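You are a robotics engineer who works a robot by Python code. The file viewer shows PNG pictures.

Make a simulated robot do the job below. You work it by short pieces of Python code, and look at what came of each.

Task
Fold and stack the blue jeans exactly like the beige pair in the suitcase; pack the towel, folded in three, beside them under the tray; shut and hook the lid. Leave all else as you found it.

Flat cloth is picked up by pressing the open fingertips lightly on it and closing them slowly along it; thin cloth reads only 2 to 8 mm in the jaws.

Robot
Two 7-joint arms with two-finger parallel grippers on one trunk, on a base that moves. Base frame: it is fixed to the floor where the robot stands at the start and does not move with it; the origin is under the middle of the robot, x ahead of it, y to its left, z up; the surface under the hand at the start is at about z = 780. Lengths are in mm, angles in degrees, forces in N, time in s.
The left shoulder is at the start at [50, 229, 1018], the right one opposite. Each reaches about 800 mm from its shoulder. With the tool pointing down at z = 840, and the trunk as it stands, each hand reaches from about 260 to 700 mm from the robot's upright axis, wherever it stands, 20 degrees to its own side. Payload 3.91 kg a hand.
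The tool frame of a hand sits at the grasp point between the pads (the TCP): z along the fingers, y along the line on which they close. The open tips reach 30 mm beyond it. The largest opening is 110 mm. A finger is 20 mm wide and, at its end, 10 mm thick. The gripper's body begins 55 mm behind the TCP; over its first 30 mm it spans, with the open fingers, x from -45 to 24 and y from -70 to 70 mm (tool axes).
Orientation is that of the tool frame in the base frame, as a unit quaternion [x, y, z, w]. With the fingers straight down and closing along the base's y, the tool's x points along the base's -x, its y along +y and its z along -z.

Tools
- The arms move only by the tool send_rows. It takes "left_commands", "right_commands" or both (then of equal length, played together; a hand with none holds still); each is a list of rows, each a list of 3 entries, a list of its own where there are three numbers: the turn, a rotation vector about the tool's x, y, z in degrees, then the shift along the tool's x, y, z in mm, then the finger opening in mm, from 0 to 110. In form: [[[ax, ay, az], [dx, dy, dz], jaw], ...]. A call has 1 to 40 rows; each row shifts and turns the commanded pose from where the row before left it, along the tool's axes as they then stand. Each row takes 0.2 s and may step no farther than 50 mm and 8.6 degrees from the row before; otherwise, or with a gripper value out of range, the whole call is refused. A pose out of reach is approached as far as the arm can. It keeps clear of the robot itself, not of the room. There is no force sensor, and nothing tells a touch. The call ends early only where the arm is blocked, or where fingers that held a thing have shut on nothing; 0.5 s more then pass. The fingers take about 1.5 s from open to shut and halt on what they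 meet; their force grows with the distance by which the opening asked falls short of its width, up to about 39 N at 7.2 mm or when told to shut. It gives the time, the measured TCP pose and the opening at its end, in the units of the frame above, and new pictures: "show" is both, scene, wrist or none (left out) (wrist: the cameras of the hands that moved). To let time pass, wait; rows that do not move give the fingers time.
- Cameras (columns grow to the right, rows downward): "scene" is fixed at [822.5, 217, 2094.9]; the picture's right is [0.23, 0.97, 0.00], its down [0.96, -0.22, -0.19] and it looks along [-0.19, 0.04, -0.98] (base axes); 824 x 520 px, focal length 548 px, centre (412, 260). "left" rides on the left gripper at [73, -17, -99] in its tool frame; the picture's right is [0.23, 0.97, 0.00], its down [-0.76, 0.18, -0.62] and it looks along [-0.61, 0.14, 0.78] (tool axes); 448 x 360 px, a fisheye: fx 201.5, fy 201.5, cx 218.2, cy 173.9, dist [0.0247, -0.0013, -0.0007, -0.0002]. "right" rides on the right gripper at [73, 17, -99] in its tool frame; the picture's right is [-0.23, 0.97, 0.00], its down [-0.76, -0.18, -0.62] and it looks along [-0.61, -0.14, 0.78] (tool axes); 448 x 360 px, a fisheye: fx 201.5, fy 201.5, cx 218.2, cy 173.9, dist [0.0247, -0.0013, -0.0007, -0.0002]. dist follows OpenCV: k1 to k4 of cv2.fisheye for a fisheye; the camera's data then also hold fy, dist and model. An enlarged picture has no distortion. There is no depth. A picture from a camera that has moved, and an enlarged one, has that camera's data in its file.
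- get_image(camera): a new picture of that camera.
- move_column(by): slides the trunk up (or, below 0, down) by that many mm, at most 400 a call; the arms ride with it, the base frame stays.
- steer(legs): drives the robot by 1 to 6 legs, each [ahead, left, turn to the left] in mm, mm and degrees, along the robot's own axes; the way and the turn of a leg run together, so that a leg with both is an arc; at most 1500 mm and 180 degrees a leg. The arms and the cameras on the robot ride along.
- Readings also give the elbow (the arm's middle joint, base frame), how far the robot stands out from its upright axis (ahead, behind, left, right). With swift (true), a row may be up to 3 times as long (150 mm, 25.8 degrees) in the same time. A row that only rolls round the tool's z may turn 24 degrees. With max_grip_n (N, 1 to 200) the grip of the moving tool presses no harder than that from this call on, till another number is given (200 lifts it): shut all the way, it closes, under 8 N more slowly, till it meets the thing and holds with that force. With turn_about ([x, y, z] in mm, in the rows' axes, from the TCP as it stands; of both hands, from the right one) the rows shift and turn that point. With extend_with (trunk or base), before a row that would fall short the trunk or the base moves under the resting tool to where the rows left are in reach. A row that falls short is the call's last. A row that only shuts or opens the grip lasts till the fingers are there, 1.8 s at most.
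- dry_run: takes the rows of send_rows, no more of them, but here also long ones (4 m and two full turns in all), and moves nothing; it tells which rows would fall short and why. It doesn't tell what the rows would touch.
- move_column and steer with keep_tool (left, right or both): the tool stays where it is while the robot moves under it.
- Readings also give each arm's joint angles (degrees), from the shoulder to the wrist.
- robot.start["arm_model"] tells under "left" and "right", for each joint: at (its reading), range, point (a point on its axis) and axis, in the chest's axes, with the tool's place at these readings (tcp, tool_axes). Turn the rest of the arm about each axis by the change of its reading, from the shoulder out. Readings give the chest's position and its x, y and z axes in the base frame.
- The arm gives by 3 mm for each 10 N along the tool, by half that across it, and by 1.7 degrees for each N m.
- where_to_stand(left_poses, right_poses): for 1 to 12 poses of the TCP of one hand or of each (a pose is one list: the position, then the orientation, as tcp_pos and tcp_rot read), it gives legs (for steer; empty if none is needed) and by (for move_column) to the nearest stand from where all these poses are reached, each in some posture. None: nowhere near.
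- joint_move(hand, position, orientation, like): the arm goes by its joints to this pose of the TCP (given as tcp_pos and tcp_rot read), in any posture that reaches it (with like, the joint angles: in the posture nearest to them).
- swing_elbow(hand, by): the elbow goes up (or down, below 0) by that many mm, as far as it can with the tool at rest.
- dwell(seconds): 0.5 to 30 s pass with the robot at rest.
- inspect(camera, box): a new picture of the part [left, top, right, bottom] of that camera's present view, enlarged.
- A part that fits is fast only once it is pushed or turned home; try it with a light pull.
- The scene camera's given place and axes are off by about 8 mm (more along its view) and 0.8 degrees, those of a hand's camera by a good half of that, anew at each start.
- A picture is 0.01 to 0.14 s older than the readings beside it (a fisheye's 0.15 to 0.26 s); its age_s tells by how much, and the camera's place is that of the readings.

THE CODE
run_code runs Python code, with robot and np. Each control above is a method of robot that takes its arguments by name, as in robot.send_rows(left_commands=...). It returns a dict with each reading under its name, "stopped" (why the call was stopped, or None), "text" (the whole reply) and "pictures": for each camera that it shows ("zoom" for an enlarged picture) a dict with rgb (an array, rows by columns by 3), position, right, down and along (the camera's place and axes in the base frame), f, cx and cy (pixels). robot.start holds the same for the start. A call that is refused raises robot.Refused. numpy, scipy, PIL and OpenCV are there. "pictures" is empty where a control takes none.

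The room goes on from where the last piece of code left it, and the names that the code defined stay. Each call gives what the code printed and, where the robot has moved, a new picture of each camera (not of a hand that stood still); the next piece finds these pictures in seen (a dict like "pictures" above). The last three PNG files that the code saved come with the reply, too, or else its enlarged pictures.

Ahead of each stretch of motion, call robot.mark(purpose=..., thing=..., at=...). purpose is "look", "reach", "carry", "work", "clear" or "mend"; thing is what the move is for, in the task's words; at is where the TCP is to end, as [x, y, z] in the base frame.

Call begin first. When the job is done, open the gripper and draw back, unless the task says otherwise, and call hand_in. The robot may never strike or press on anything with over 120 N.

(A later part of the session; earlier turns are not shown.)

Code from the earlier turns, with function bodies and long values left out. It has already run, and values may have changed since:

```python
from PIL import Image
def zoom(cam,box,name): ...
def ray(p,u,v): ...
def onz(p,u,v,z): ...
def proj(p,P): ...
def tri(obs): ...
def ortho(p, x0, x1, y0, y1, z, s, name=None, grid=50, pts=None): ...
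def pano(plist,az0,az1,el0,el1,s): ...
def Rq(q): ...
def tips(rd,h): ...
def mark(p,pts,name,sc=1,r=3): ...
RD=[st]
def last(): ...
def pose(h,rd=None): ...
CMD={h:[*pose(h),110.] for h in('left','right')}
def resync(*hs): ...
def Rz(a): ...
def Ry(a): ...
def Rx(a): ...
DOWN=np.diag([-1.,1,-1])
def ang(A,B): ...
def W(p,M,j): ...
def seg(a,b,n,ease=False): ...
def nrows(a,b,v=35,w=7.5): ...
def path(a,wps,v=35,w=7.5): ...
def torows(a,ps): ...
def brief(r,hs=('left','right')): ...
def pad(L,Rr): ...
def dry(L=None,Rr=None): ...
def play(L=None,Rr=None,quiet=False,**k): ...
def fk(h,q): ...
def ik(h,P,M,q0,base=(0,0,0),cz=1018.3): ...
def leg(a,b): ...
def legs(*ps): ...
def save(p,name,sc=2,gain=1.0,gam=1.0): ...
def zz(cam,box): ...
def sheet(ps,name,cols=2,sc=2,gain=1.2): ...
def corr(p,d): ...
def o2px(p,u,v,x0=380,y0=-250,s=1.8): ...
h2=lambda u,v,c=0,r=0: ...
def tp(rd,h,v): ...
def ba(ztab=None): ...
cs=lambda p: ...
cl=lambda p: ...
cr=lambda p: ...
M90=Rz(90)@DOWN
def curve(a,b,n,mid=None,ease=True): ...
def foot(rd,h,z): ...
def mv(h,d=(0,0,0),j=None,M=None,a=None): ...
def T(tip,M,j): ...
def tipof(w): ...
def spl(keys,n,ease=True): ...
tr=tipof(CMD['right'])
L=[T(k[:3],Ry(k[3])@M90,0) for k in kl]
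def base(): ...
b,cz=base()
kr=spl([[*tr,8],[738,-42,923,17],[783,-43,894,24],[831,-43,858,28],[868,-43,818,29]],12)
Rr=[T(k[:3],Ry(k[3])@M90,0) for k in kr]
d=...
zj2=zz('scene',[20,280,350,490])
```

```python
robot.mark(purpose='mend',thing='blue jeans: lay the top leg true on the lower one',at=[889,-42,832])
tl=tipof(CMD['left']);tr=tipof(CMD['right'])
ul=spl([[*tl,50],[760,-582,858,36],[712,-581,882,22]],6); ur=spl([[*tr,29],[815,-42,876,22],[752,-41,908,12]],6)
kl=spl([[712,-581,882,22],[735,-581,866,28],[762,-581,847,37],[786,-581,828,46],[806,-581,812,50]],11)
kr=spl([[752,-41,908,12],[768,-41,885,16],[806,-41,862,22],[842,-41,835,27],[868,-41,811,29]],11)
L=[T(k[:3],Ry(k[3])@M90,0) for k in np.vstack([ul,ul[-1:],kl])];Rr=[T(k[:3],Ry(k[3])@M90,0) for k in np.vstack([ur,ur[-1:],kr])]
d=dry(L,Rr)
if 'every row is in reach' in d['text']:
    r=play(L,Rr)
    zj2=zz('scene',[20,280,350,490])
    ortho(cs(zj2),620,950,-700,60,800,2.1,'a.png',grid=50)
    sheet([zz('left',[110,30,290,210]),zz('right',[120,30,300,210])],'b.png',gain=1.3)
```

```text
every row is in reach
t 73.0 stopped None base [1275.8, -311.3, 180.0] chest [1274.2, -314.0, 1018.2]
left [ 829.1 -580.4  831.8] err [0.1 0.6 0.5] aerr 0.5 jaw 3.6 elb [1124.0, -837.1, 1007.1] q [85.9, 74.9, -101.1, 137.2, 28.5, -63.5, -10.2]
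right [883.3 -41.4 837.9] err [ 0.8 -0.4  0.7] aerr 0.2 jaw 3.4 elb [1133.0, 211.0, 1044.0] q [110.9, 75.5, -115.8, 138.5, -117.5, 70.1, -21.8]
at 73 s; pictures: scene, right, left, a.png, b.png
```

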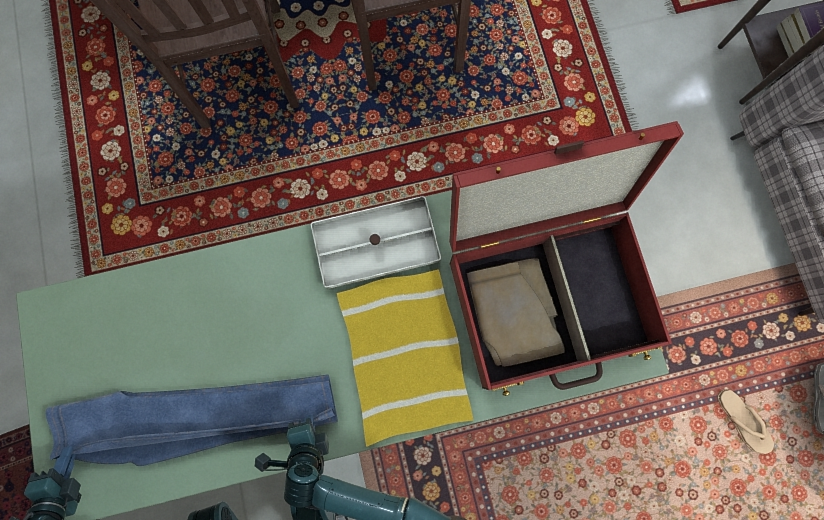

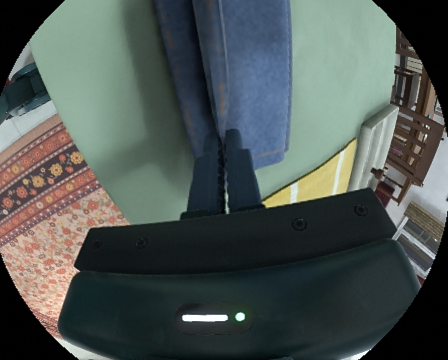

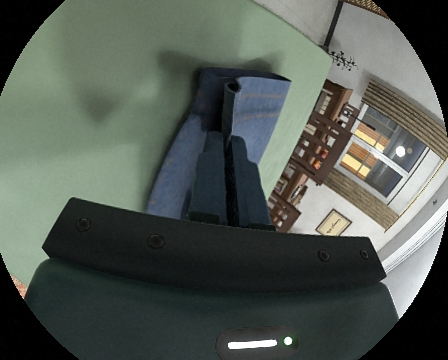

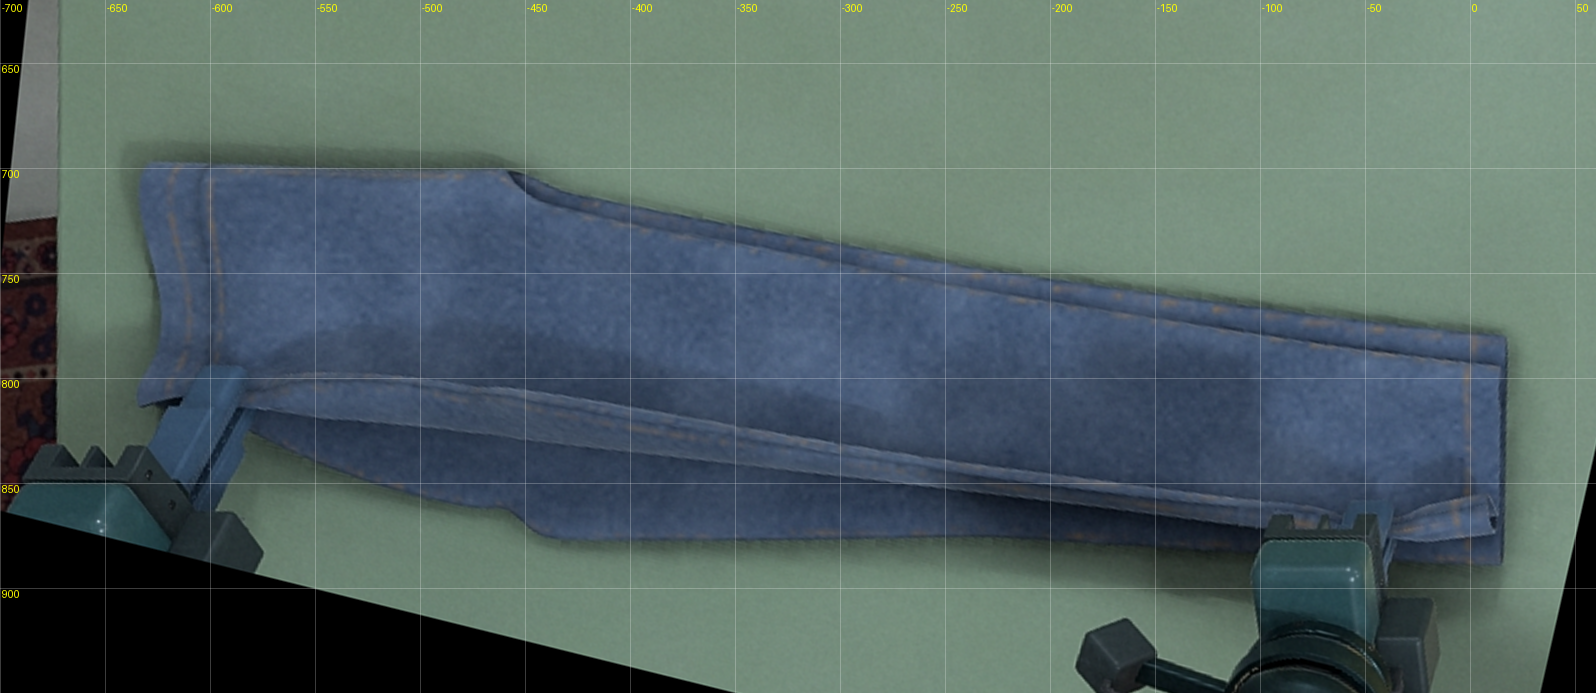

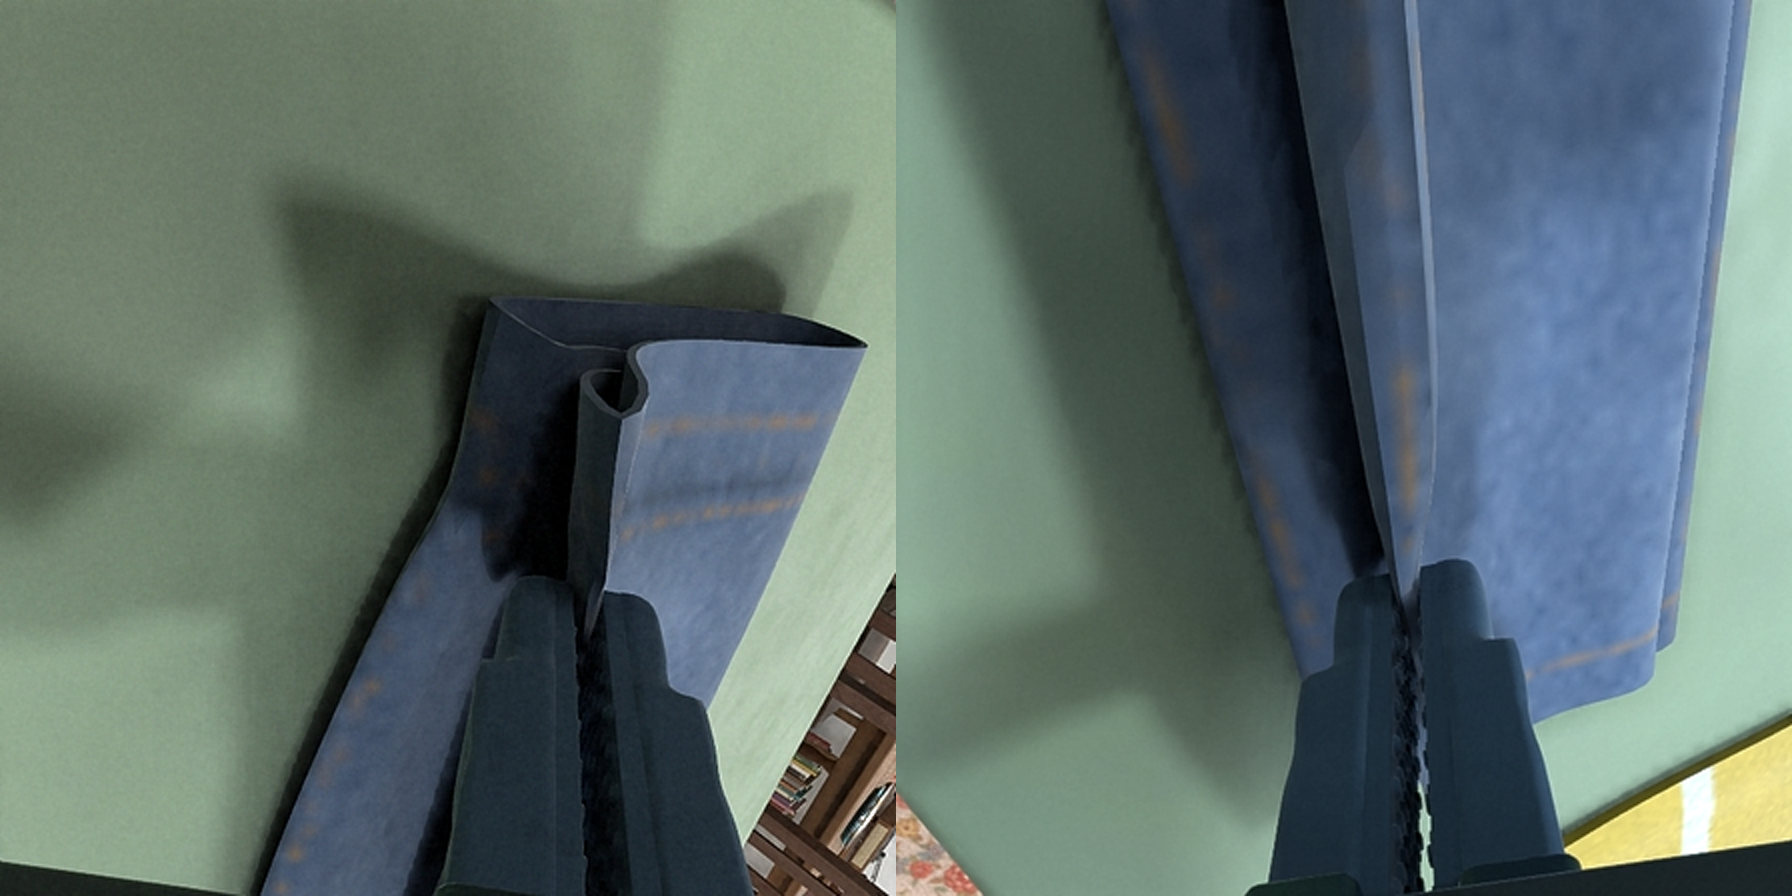

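```python
robot.mark(purpose='clear',thing='blue jeans',at=[860,40,900])
def rel(h,tips_,tilts,js):
    return [T(t,Ry(a)@M90,j) for t,a,j in zip(tips_,tilts,js)]
L=rel([[807,-581,812],[805,-581,817],[804,-581,821],[815,-581,828],[830,-582,840],[836,-586,858]],[50,50,50,47,42,35],[10,20,28,30,30,34])
Rr=rel([[868,-41,810],[866,-41,812],[864,-41,815],[873,-41,823],[886,-40,836],[890,-36,856]],[29,29,29,28,25,20],[10,20,28,30,30,34])
M180=Rz(180)@DOWN
L+=curve(L[-1],W([800,-660,915],Rz(135)@DOWN,52),8,[5,0,10]);Rr+=curve(Rr[-1],W([860,50,915],Rz(135)@DOWN,52),8,[5,0,10])
d=dry(L,Rr)
if 'every row is in reach' in d['text']:
    r=play(L,Rr)
    zj2=zz('scene',[20,280,350,490])
    ortho(cs(zj2),620,950,-700,60,800,2.1,'a.png',grid=50)
```

```text
Traceback (most recent call last):
  File "code32", line 4, in <module>
    L=rel([[807,-581,812],[805,-581,817],[804,-581,821],[815,-581,828],[830,-582,840],[836,-586,858]],[50,50,50,47,42,35],[10,20,28,30,30,34])
TypeError: rel() missing 1 required positional argument: 'js'
at 73 s; pictures: none, as the robot has not moved
```

```python
def rel(tips_,tilts,js):
    return [T(t,Ry(a)@M90,j) for t,a,j in zip(tips_,tilts,js)]
L=rel([[807,-581,812],[805,-581,817],[804,-581,821],[815,-581,828],[830,-582,840],[836,-586,858]],[50,50,50,47,42,35],[10,20,28,30,30,34])
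Rr=rel([[868,-41,810],[866,-41,812],[864,-41,815],[873,-41,823],[886,-40,836],[890,-36,856]],[29,29,29,28,25,20],[10,20,28,30,30,34])
M180=Rz(180)@DOWN
L+=curve(L[-1],W([800,-660,915],Rz(135)@DOWN,52),9,[5,0,10]);Rr+=curve(Rr[-1],W([860,50,915],Rz(135)@DOWN,52),9,[5,0,10])
d=dry(L,Rr)
if 'every row is in reach' in d['text']:
    r=play(L,Rr)
    zj2=zz('scene',[20,280,350,490])
    ortho(cs(zj2),620,950,-700,60,800,2.1,'a.png',grid=50)
```

```text
every row is in reach
t 76.7 stopped None base [1275.8, -311.3, 180.0] chest [1274.2, -314.0, 1017.4]
left [ 800.2 -660.   915.8] err [0.2 0.  0.8] aerr 0.3 jaw 50.9 elb [1059.0, -804.1, 1054.0] q [102.7, 61.0, -91.2, 93.1, 97.0, -99.4, -12.2]
right [861.1  50.4 915.3] err [1.1 0.4 0.3] aerr 0.3 jaw 51.6 elb [1119.0, 201.9, 1070.9] q [119.7, 70.9, -109.4, 106.2, -78.2, 95.8, -100.9]
at 77 s; pictures: scene, right, left, a.png
```

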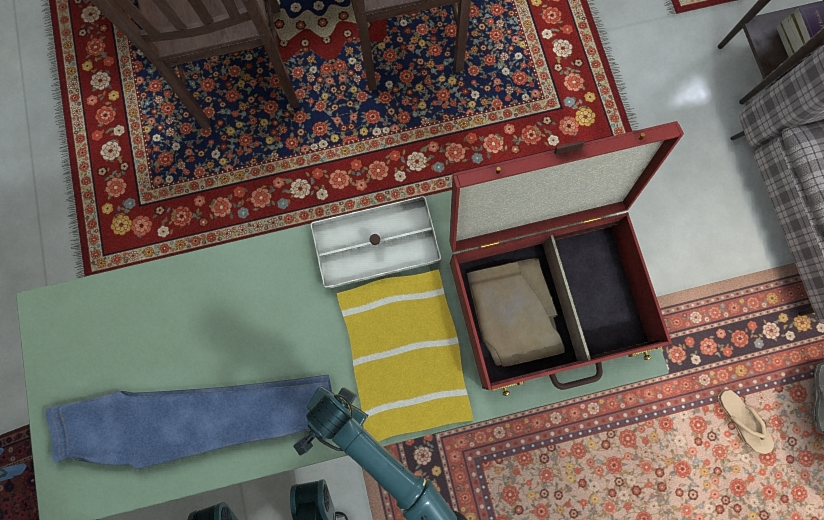

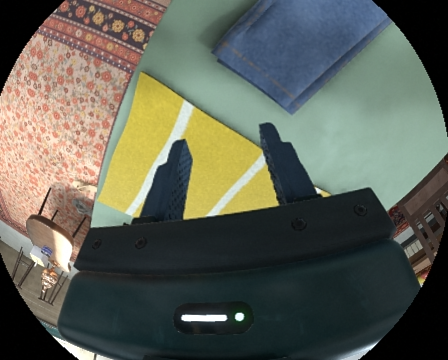

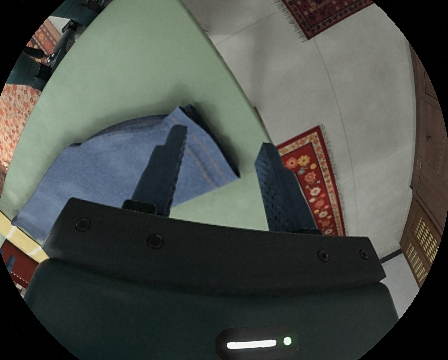

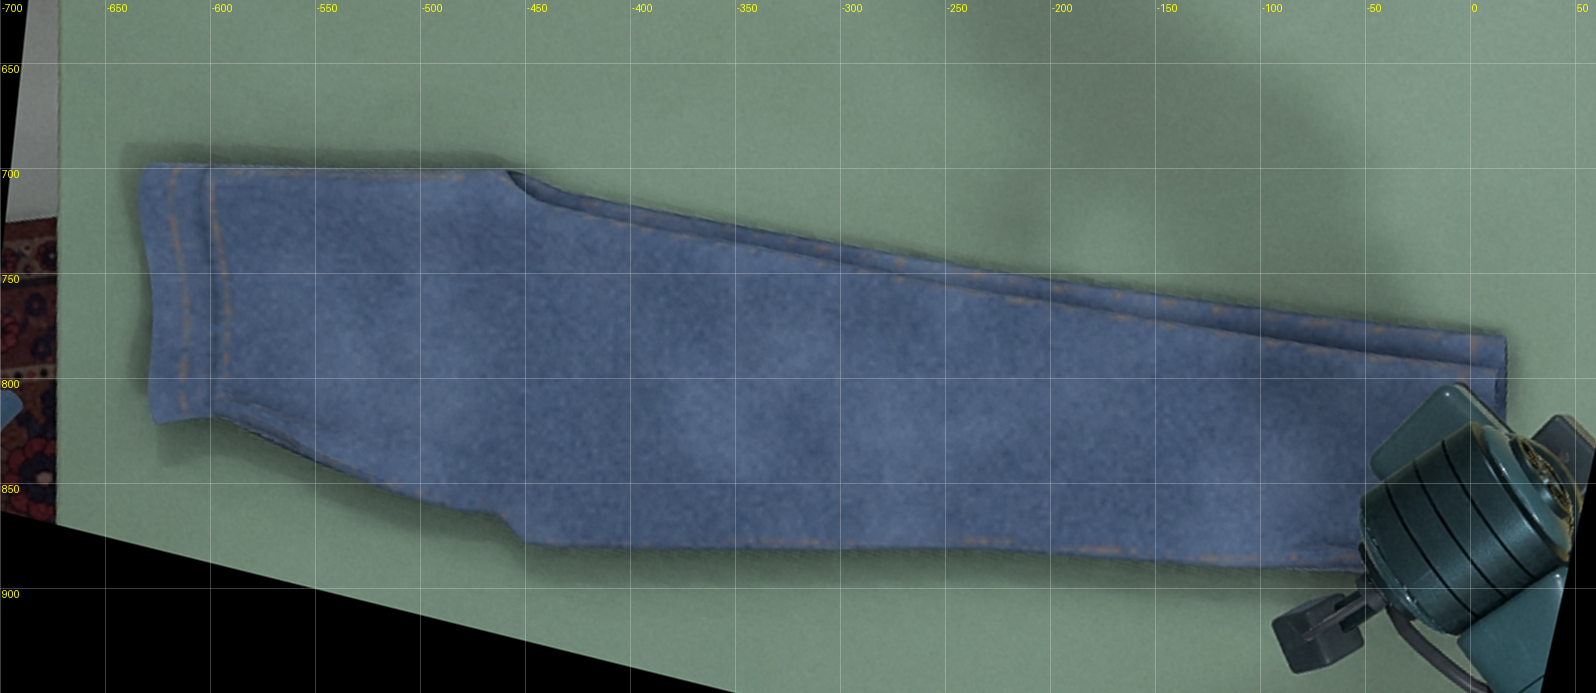

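```python
r7=zz('right',[200,10,330,130]);l7=zz('left',[150,90,260,200])
sheet([l7,r7],'a.png',gain=1.3)
a=ortho(cl(l7),670,850,-680,-500,797,4.5,grid=20);b=ortho(cr(r7),740,920,-100,80,797,4.5,grid=20)
Image.fromarray(np.hstack([np.array(a),np.array(b)])).save('b.png')
```

```text
at 77 s; pictures: a.png, b.png
```

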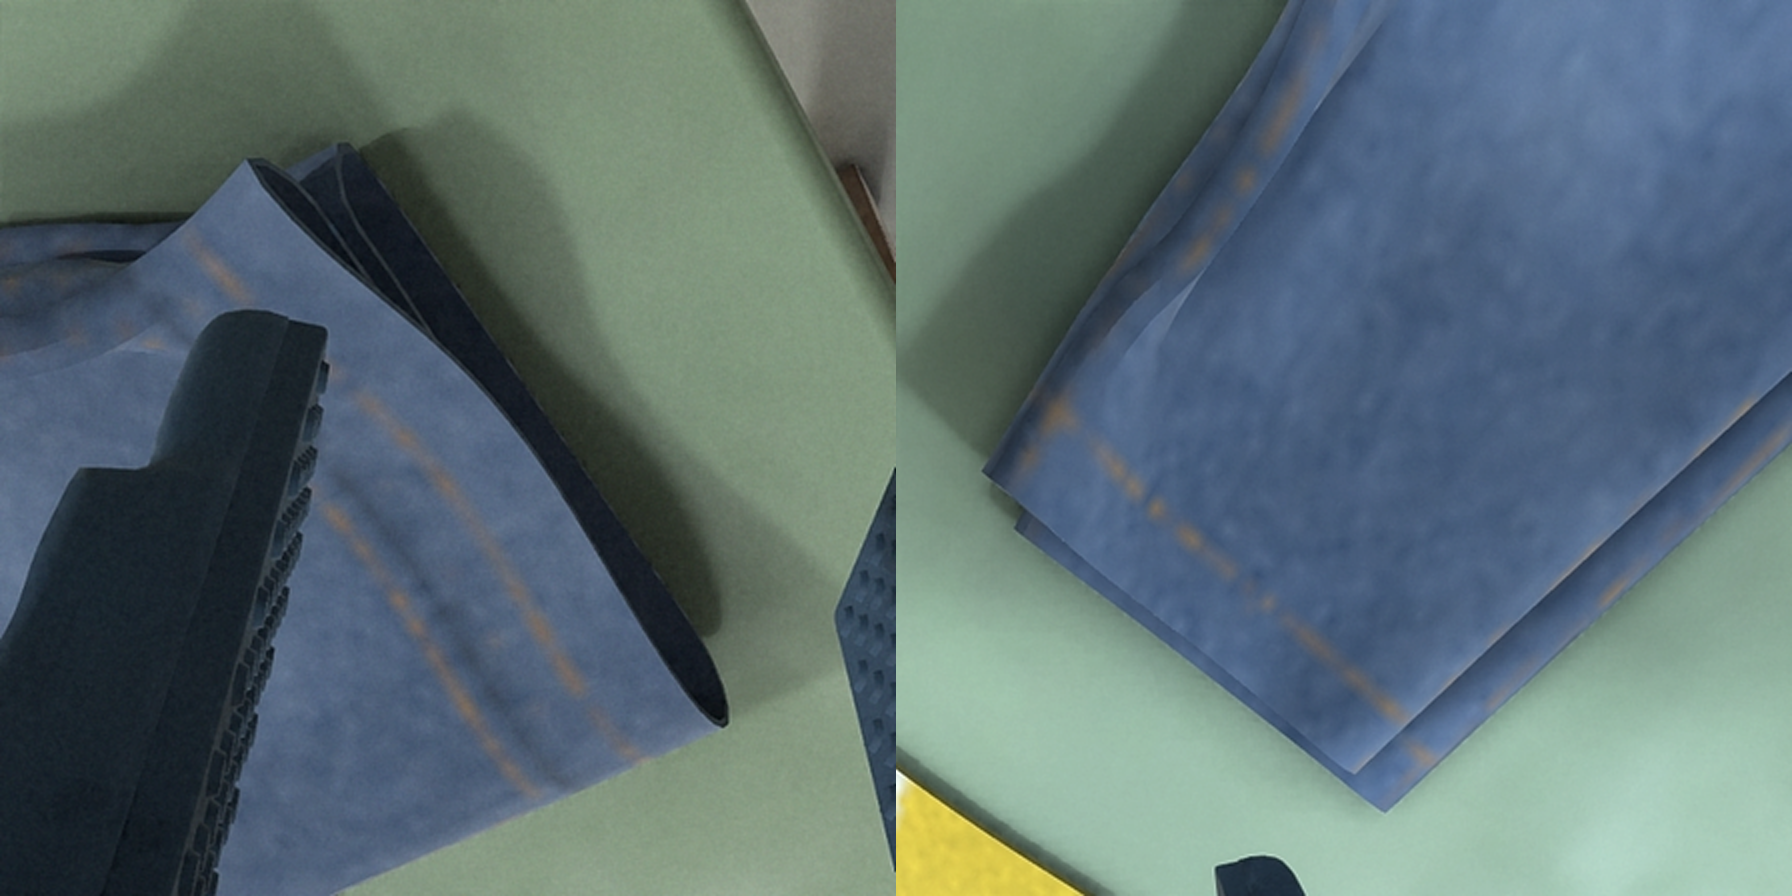

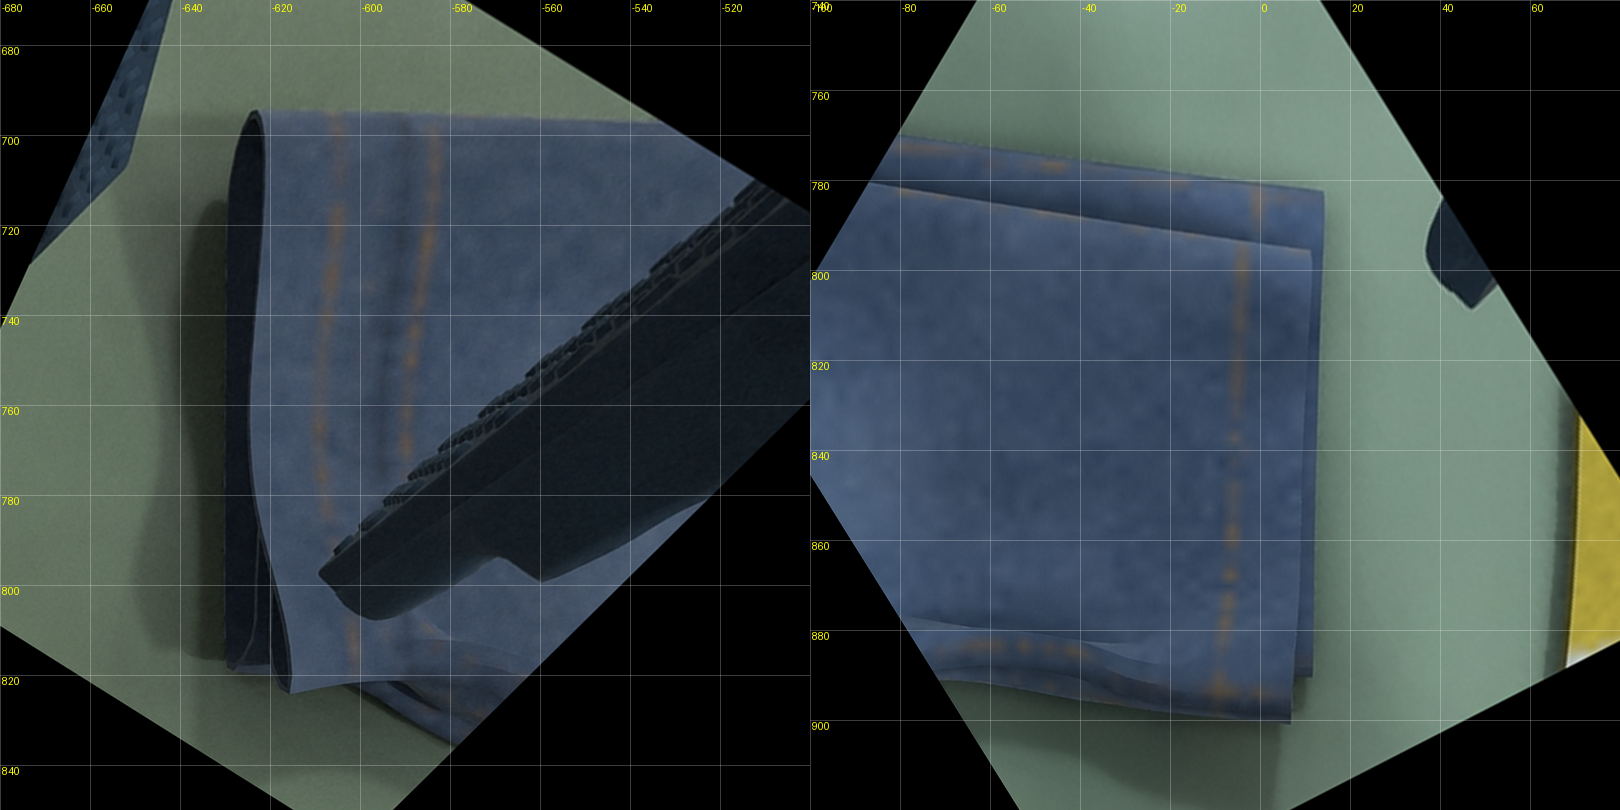

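```python
def PI(pin,M,g,s,j=None):
    # pose from the inner tip edge of the finger on tool side s
    return W(np.array(pin,float)-M@np.array([0,s*g/2,30.]),M,g if j is None else j)
robot.mark(purpose='reach',thing='blue jeans, both hems',at=[841,2,817])
Mh=Rx(-6)@M180
Rr=curve(CMD['right'],PI([841,-26,825],Mh,50,1),7,[0,0,8])+[PI([841,-26,z],Mh,50,1) for z in(809,798,792,789)]
d=dry(None,Rr)
r=play(None,Rr)
sheet([zz('right',[150,70,300,220])],'a.png',cols=1,gain=1.3)
```

```text
every row is in reach
t 79.1 stopped None base [1275.8, -311.3, 180.0] chest [1274.2, -314.1, 1017.5]
right [841.3   1.6 816.7] err [ 0.3 -0.4  0.5] aerr 0.1 jaw 51.6 elb [1084.9, 189.8, 1052.9] q [107.4, 65.7, -113.8, 106.2, -80.4, 76.9, -142.4]
at 79 s; pictures: scene, right, a.png
```

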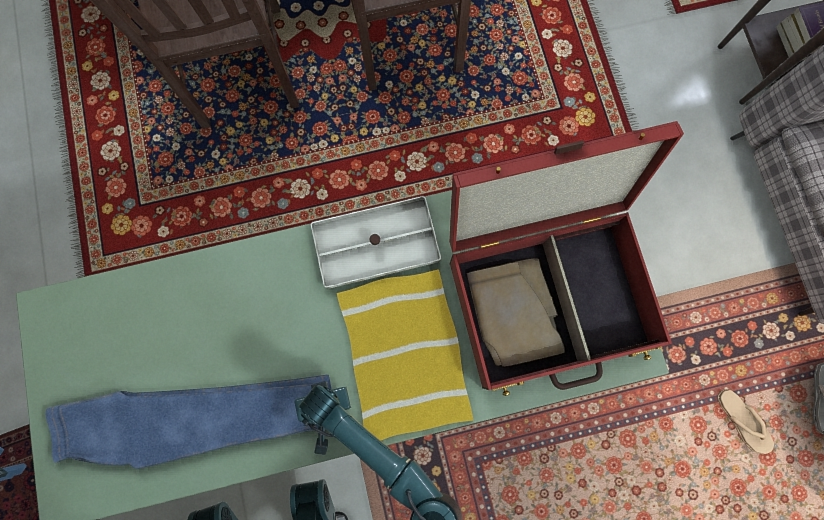

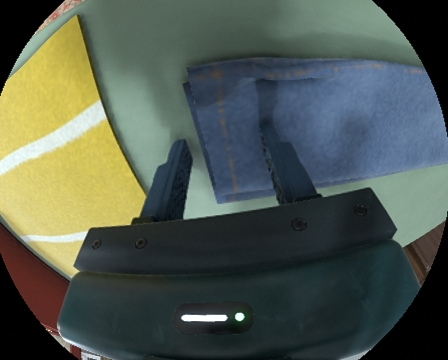

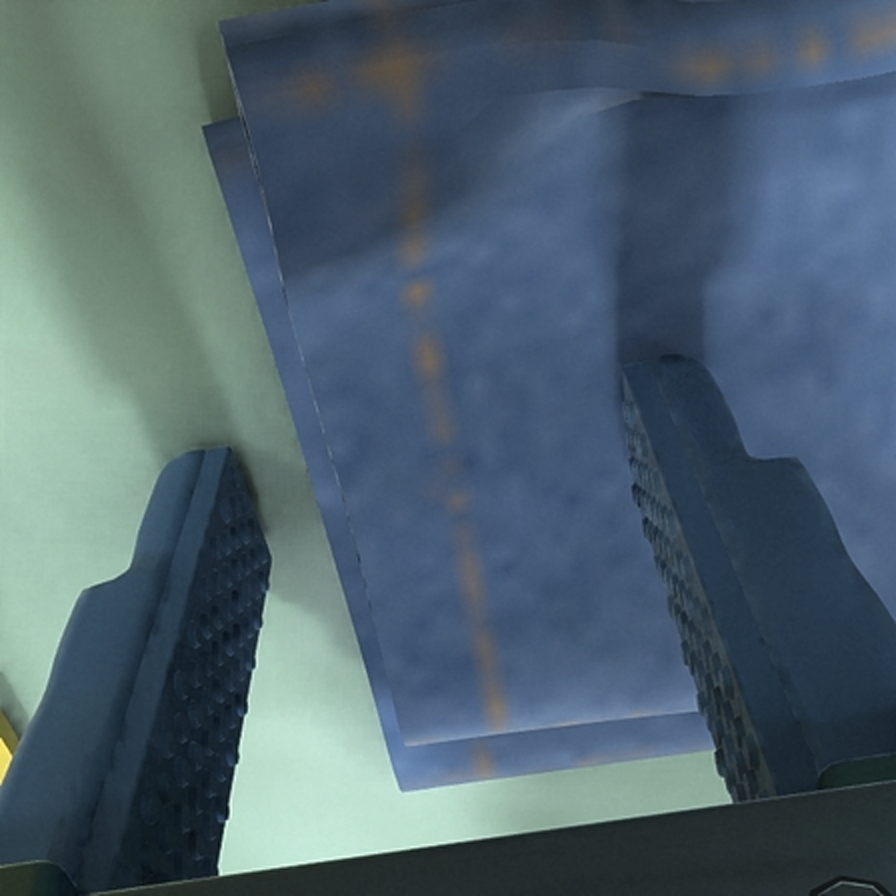

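```python
robot.mark(purpose='work',thing='blue jeans: pinch the hems and fold them in',at=[841,-265,830])
Rr=[PI([841,-26,786.5],Mh,50,1)]
for g,a in zip([44,38,32,26,20,14],[6,6.5,7,8,9,10]): Rr.append(PI([841,-25,786.5],Rx(-a)@M180,g,1))
Rr+=[PI([841,-25,786.5],Rx(-10)@M180,10,1,7),PI([841,-25,786.5],Rx(-10)@M180,9,1,0),PI([841,-25,786.5],Rx(-10)@M180,9,1,0)]
r=play(None,Rr)
sheet([zz('right',[150,50,300,200])],'a.png',cols=1,gain=1.5)
```

```text
t 86.2 stopped None base [1275.8, -311.3, 180.0] chest [1274.4, -314.1, 1017.5]
right [841.6 -14.4 816.8] err [0.6 1.  1.5] aerr 0.2 jaw 6.5 elb [1082.8, 190.0, 1050.0] q [106.1, 65.5, -112.4, 106.4, -77.8, 74.8, -142.6]
at 86 s; pictures: scene, right, a.png
```

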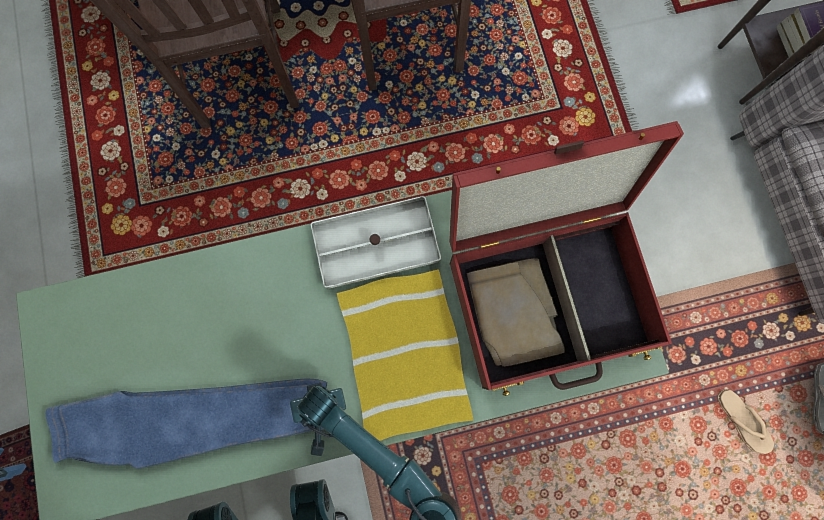

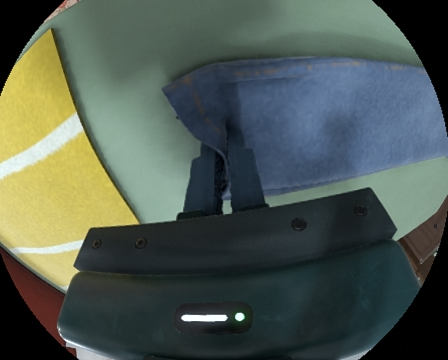

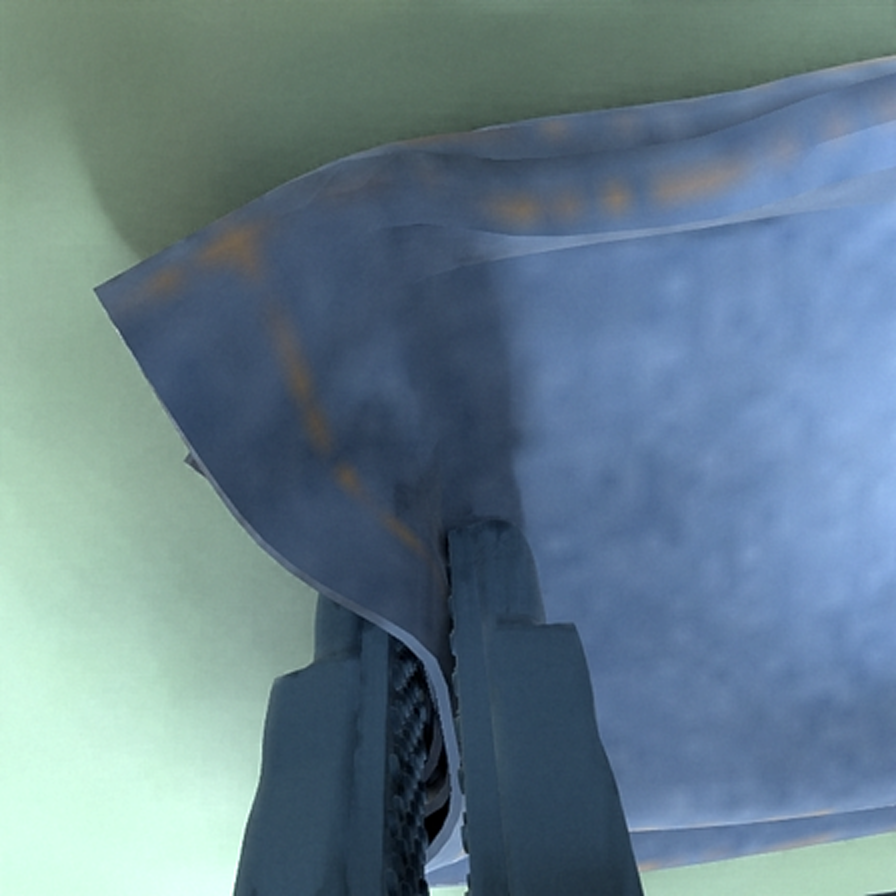

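```python
t0=tipof(CMD['right']);print(t0)
k1=spl([[*t0,-10],[841,-52,826,-8],[841,-90,866,-2],[841,-128,894,8]],8)
k2=spl([[841,-128,894,8],[841,-160,884,18],[841,-192,858,28],[841,-222,833,37],[841,-247,813,42]],10)
Rr=[T(k[:3],Rx(k[3])@M180,0) for k in np.vstack([k1,k2])]
d=dry(None,Rr)
if 'every row is in reach' in d['text']:
    r=play(None,Rr)
    zj2=zz('scene',[20,280,350,490])
    ortho(cs(zj2),620,950,-700,60,800,2.1,'a.png',grid=50)
    sheet([zz('right',[100,30,300,230])],'b.png',cols=1,gain=1.5)
```

```text
[841.         -20.56836511 785.7185832 ]
every row is in reach
t 90.2 stopped None base [1275.8, -311.3, 180.0] chest [1274.2, -314.1, 1018.1]
right [ 842.4 -267.5  835.4] err [ 1.4 -0.4  0.1] aerr 0.1 jaw 4.3 elb [928.0, -132.2, 1096.8] q [106.7, -5.7, -118.6, 79.8, -76.0, 105.6, -103.5]
at 90 s; pictures: scene, right, a.png, b.png
```

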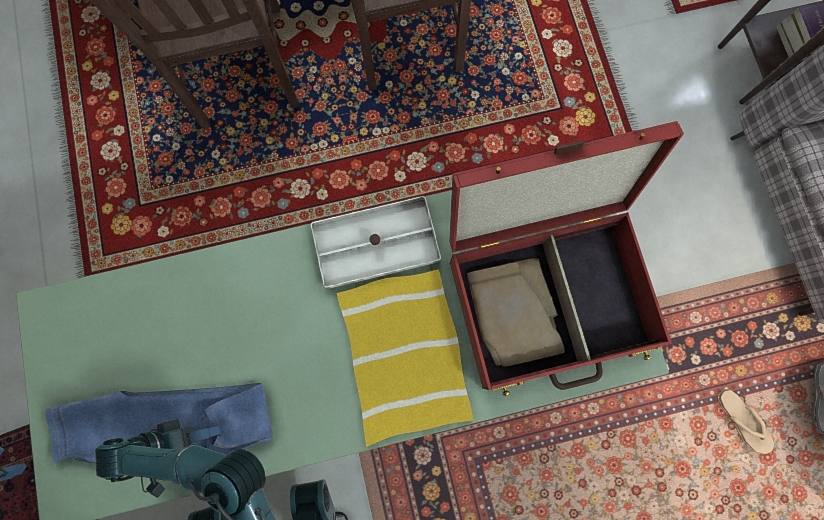

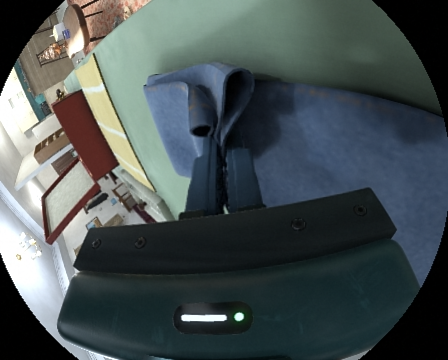

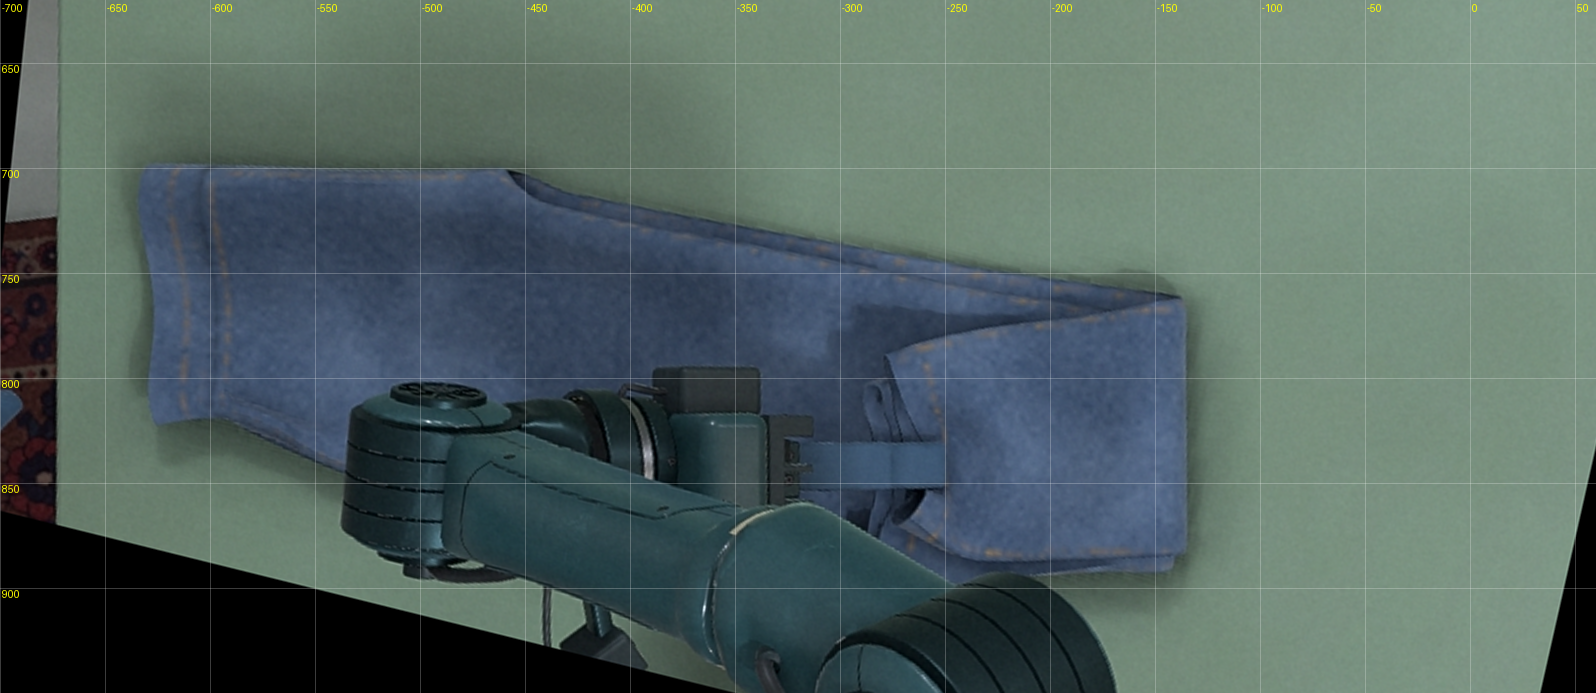

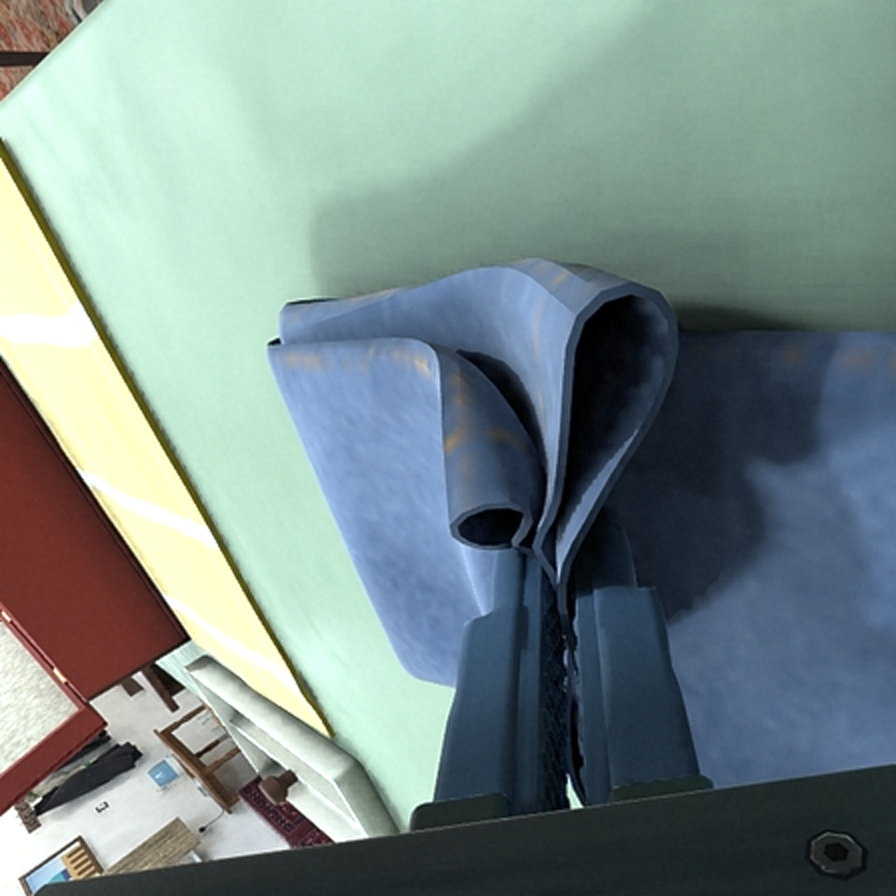

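```python
robot.mark(purpose='clear',thing='blue jeans, hems',at=[880,-20,1000])
M=Rx(42)@M180
pin=np.array([841,-250,810.])
Rr=[PI(pin,M,4,1,12),PI(pin,M,14,1,22),PI(pin,M,24,1,30),PI(pin+[0,-12,7],M,30,1),PI(pin+[0,-28,18],Rx(40)@M180,30,1),PI(pin+[0,-40,38],Rx(34)@M180,32,1)]
Rr+=curve(Rr[-1],W([890,-20,1000],M90,60),15,[0,-25,45])
d=dry(None,Rr)
if 'every row is in reach' in d['text']:
    r=play(None,Rr)
    robot.mark(purpose='reach',thing='blue jeans, waistband',at=[760,-616,818])
    r=robot.steer(legs=legs((1250,-135,180)),keep_tool='left');RD.append(r);resync();brief(r)
    zj2=zz('scene',[20,280,350,490])
    ortho(cs(zj2),620,950,-700,60,800,2.1,'a.png',grid=50)
```

```text
every row is in reach
t 95.2 stopped None base [1275.8, -311.4, 180.0] chest [1274.2, -314.0, 1017.3]
right [ 890.9  -19.9 1000.4] err [0.9 0.1 0.4] aerr 0.1 jaw 60.7 elb [1115.2, 175.0, 1146.9] q [143.2, 60.0, -122.0, 110.3, -61.9, 96.7, -45.5]
t 99.4 stopped None base [1249.7, -138.1, 179.9] chest [1248.2, -138.9, 1017.3]
left [ 801.4 -662.1  915.9] err [0. 0. 0.] aerr 0.0 jaw 50.9 elb [1095.0, -660.1, 1041.8] q [103.6, 73.8, -91.3, 77.2, 91.1, -102.2, -41.5]
right [ 864.2  154.3 1000.2] err [0. 0. 0.] aerr 0.0 jaw 60.7 elb [1087.9, 350.0, 1146.9] q [143.1, 59.9, -122.0, 110.2, -61.8, 96.7, -45.5]
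at 99 s; pictures: scene, right, a.png
```

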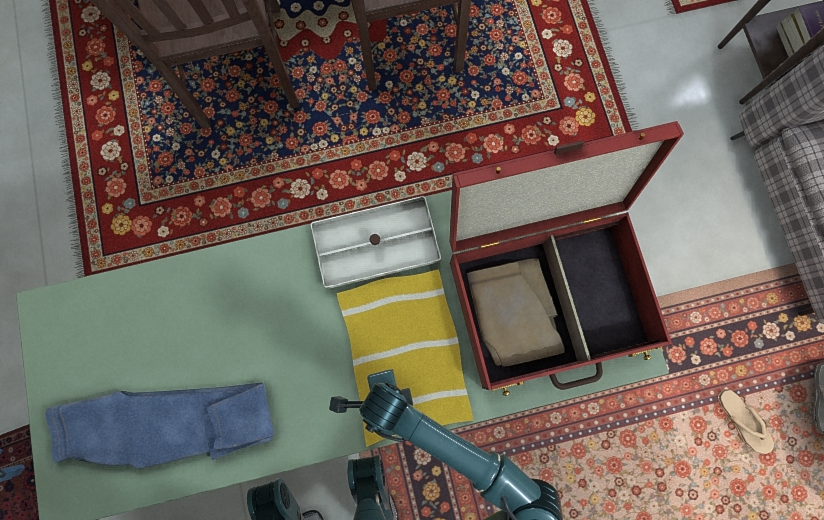

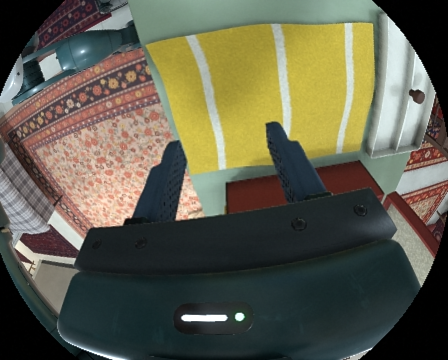

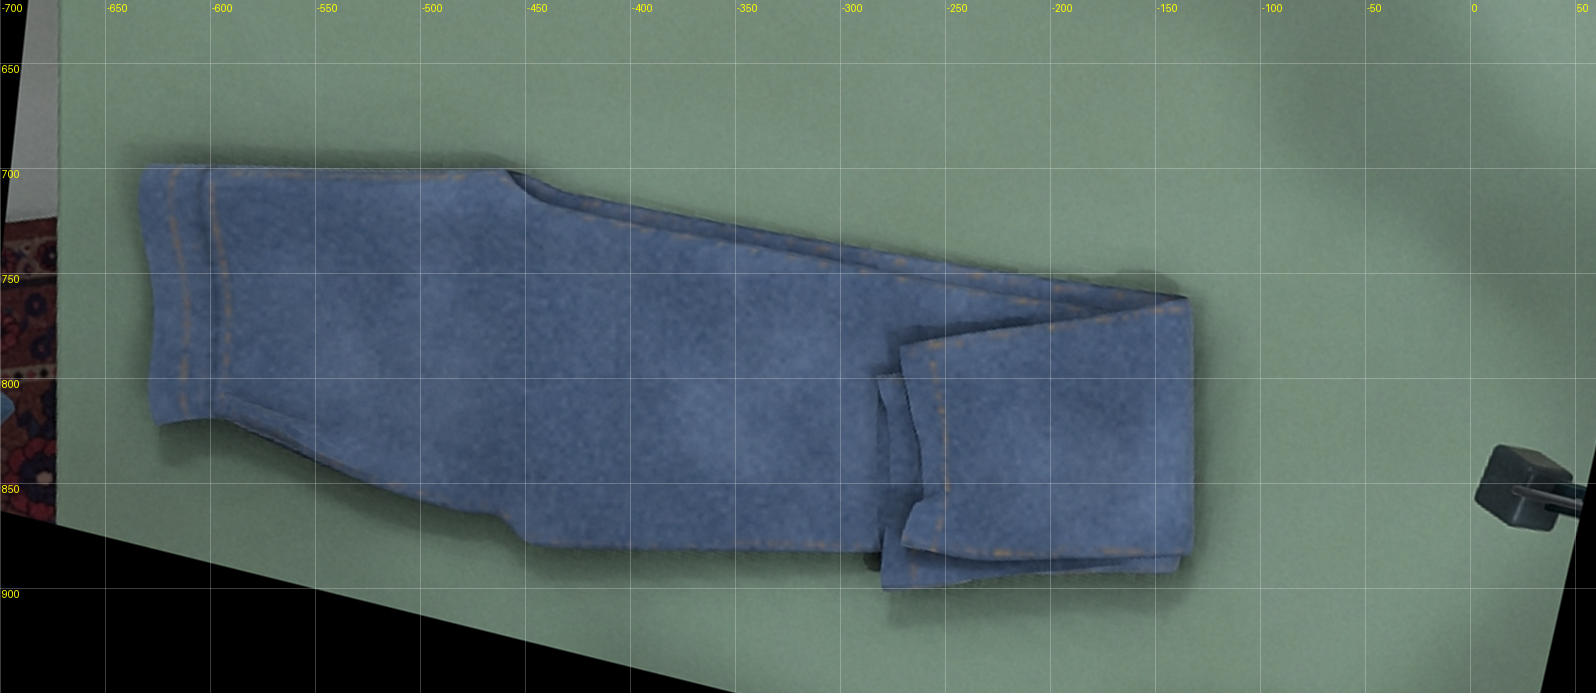

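```python
Mw=Rx(6)@M180
L=curve(CMD['left'],PI([766,-586,835],Mw,52,-1),7,[0,0,8])+[PI([766,-586,z],Mw,52,-1) for z in(816,802,794,789)]
d=dry(L,None)
r=play(L,None)
sheet([zz('left',[150,50,300,200])],'a.png',cols=1,gain=1.3)
```

```text
every row is in reach
t 101.9 stopped None base [1249.7, -138.1, 179.9] chest [1248.6, -138.8, 1017.1]
left [ 766.  -615.1  818.7] err [ 0.  -0.1  2.6] aerr 0.2 jaw 50.9 elb [1066.2, -649.1, 1018.9] q [91.6, 68.5, -94.1, 74.9, 97.3, -86.9, 6.0]
at 102 s; pictures: scene, left, a.png
```

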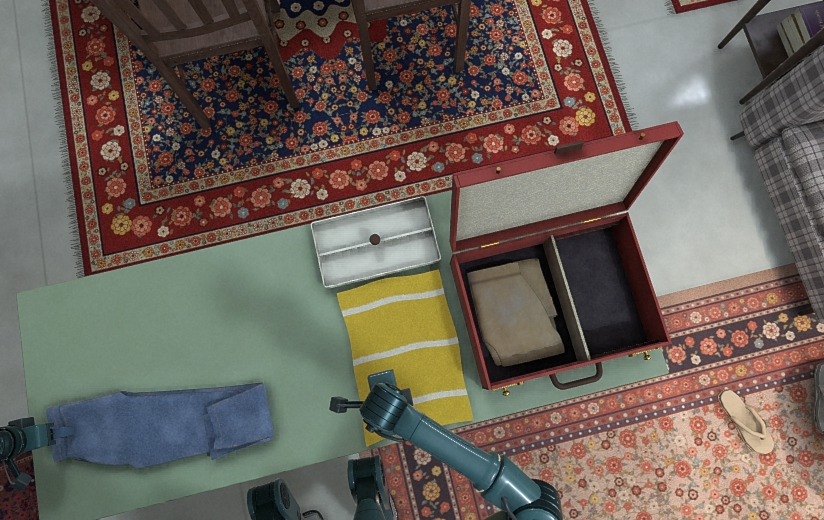

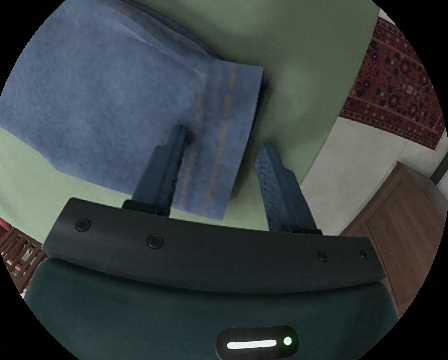

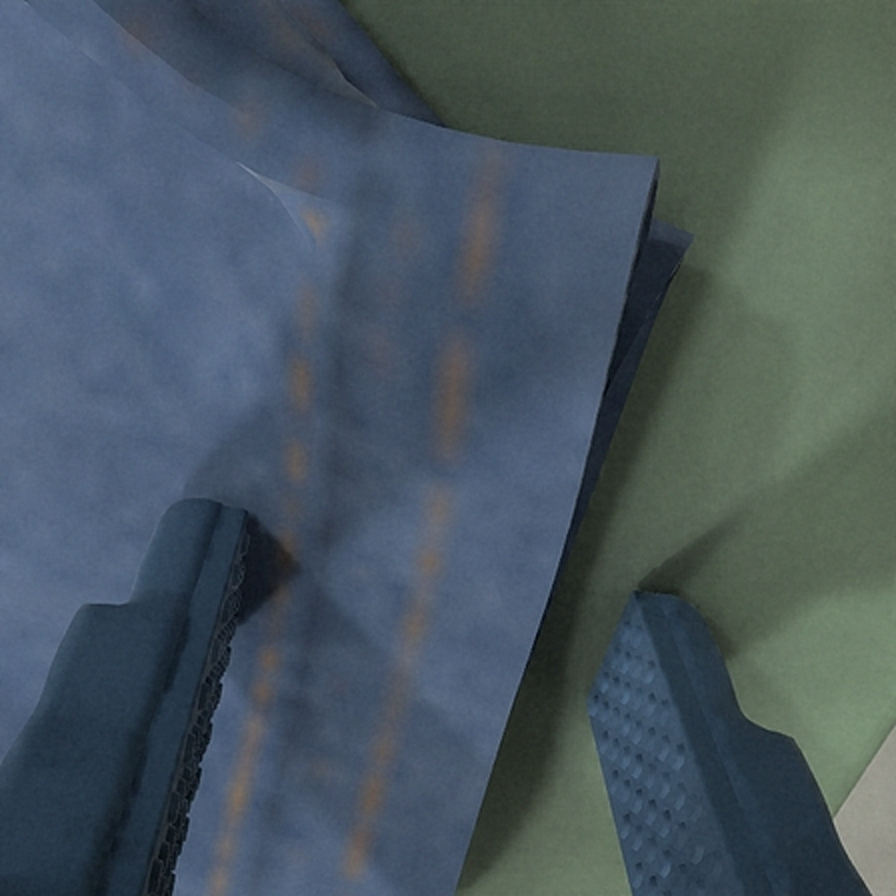

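```python
robot.mark(purpose='work',thing='blue jeans: pinch the waistband and fold it over',at=[766,-150,850])
L=[PI([766,-586.5,789],Rx(a)@M180,g,-1) for g,a in zip([45,38,32,26,20,14],[6,6.5,7,8,9,10])]
L+=[PI([766,-587,789],Rx(10)@M180,10,-1,7),PI([766,-587,789],Rx(10)@M180,9,-1,0)]
r=play(L,None)
sheet([zz('left',[150,50,300,200])],'a.png',cols=1,gain=1.5)
```

```text
t 108.4 stopped None base [1249.7, -138.1, 179.9] chest [1248.9, -138.6, 1016.9]
left [ 765.5 -597.3  822.3] err [-0.5 -0.7  4.5] aerr 0.2 jaw 7.0 elb [1065.9, -648.9, 1018.0] q [90.7, 68.5, -92.6, 75.8, 100.8, -86.7, 6.8]
at 108 s; pictures: scene, left, a.png
```

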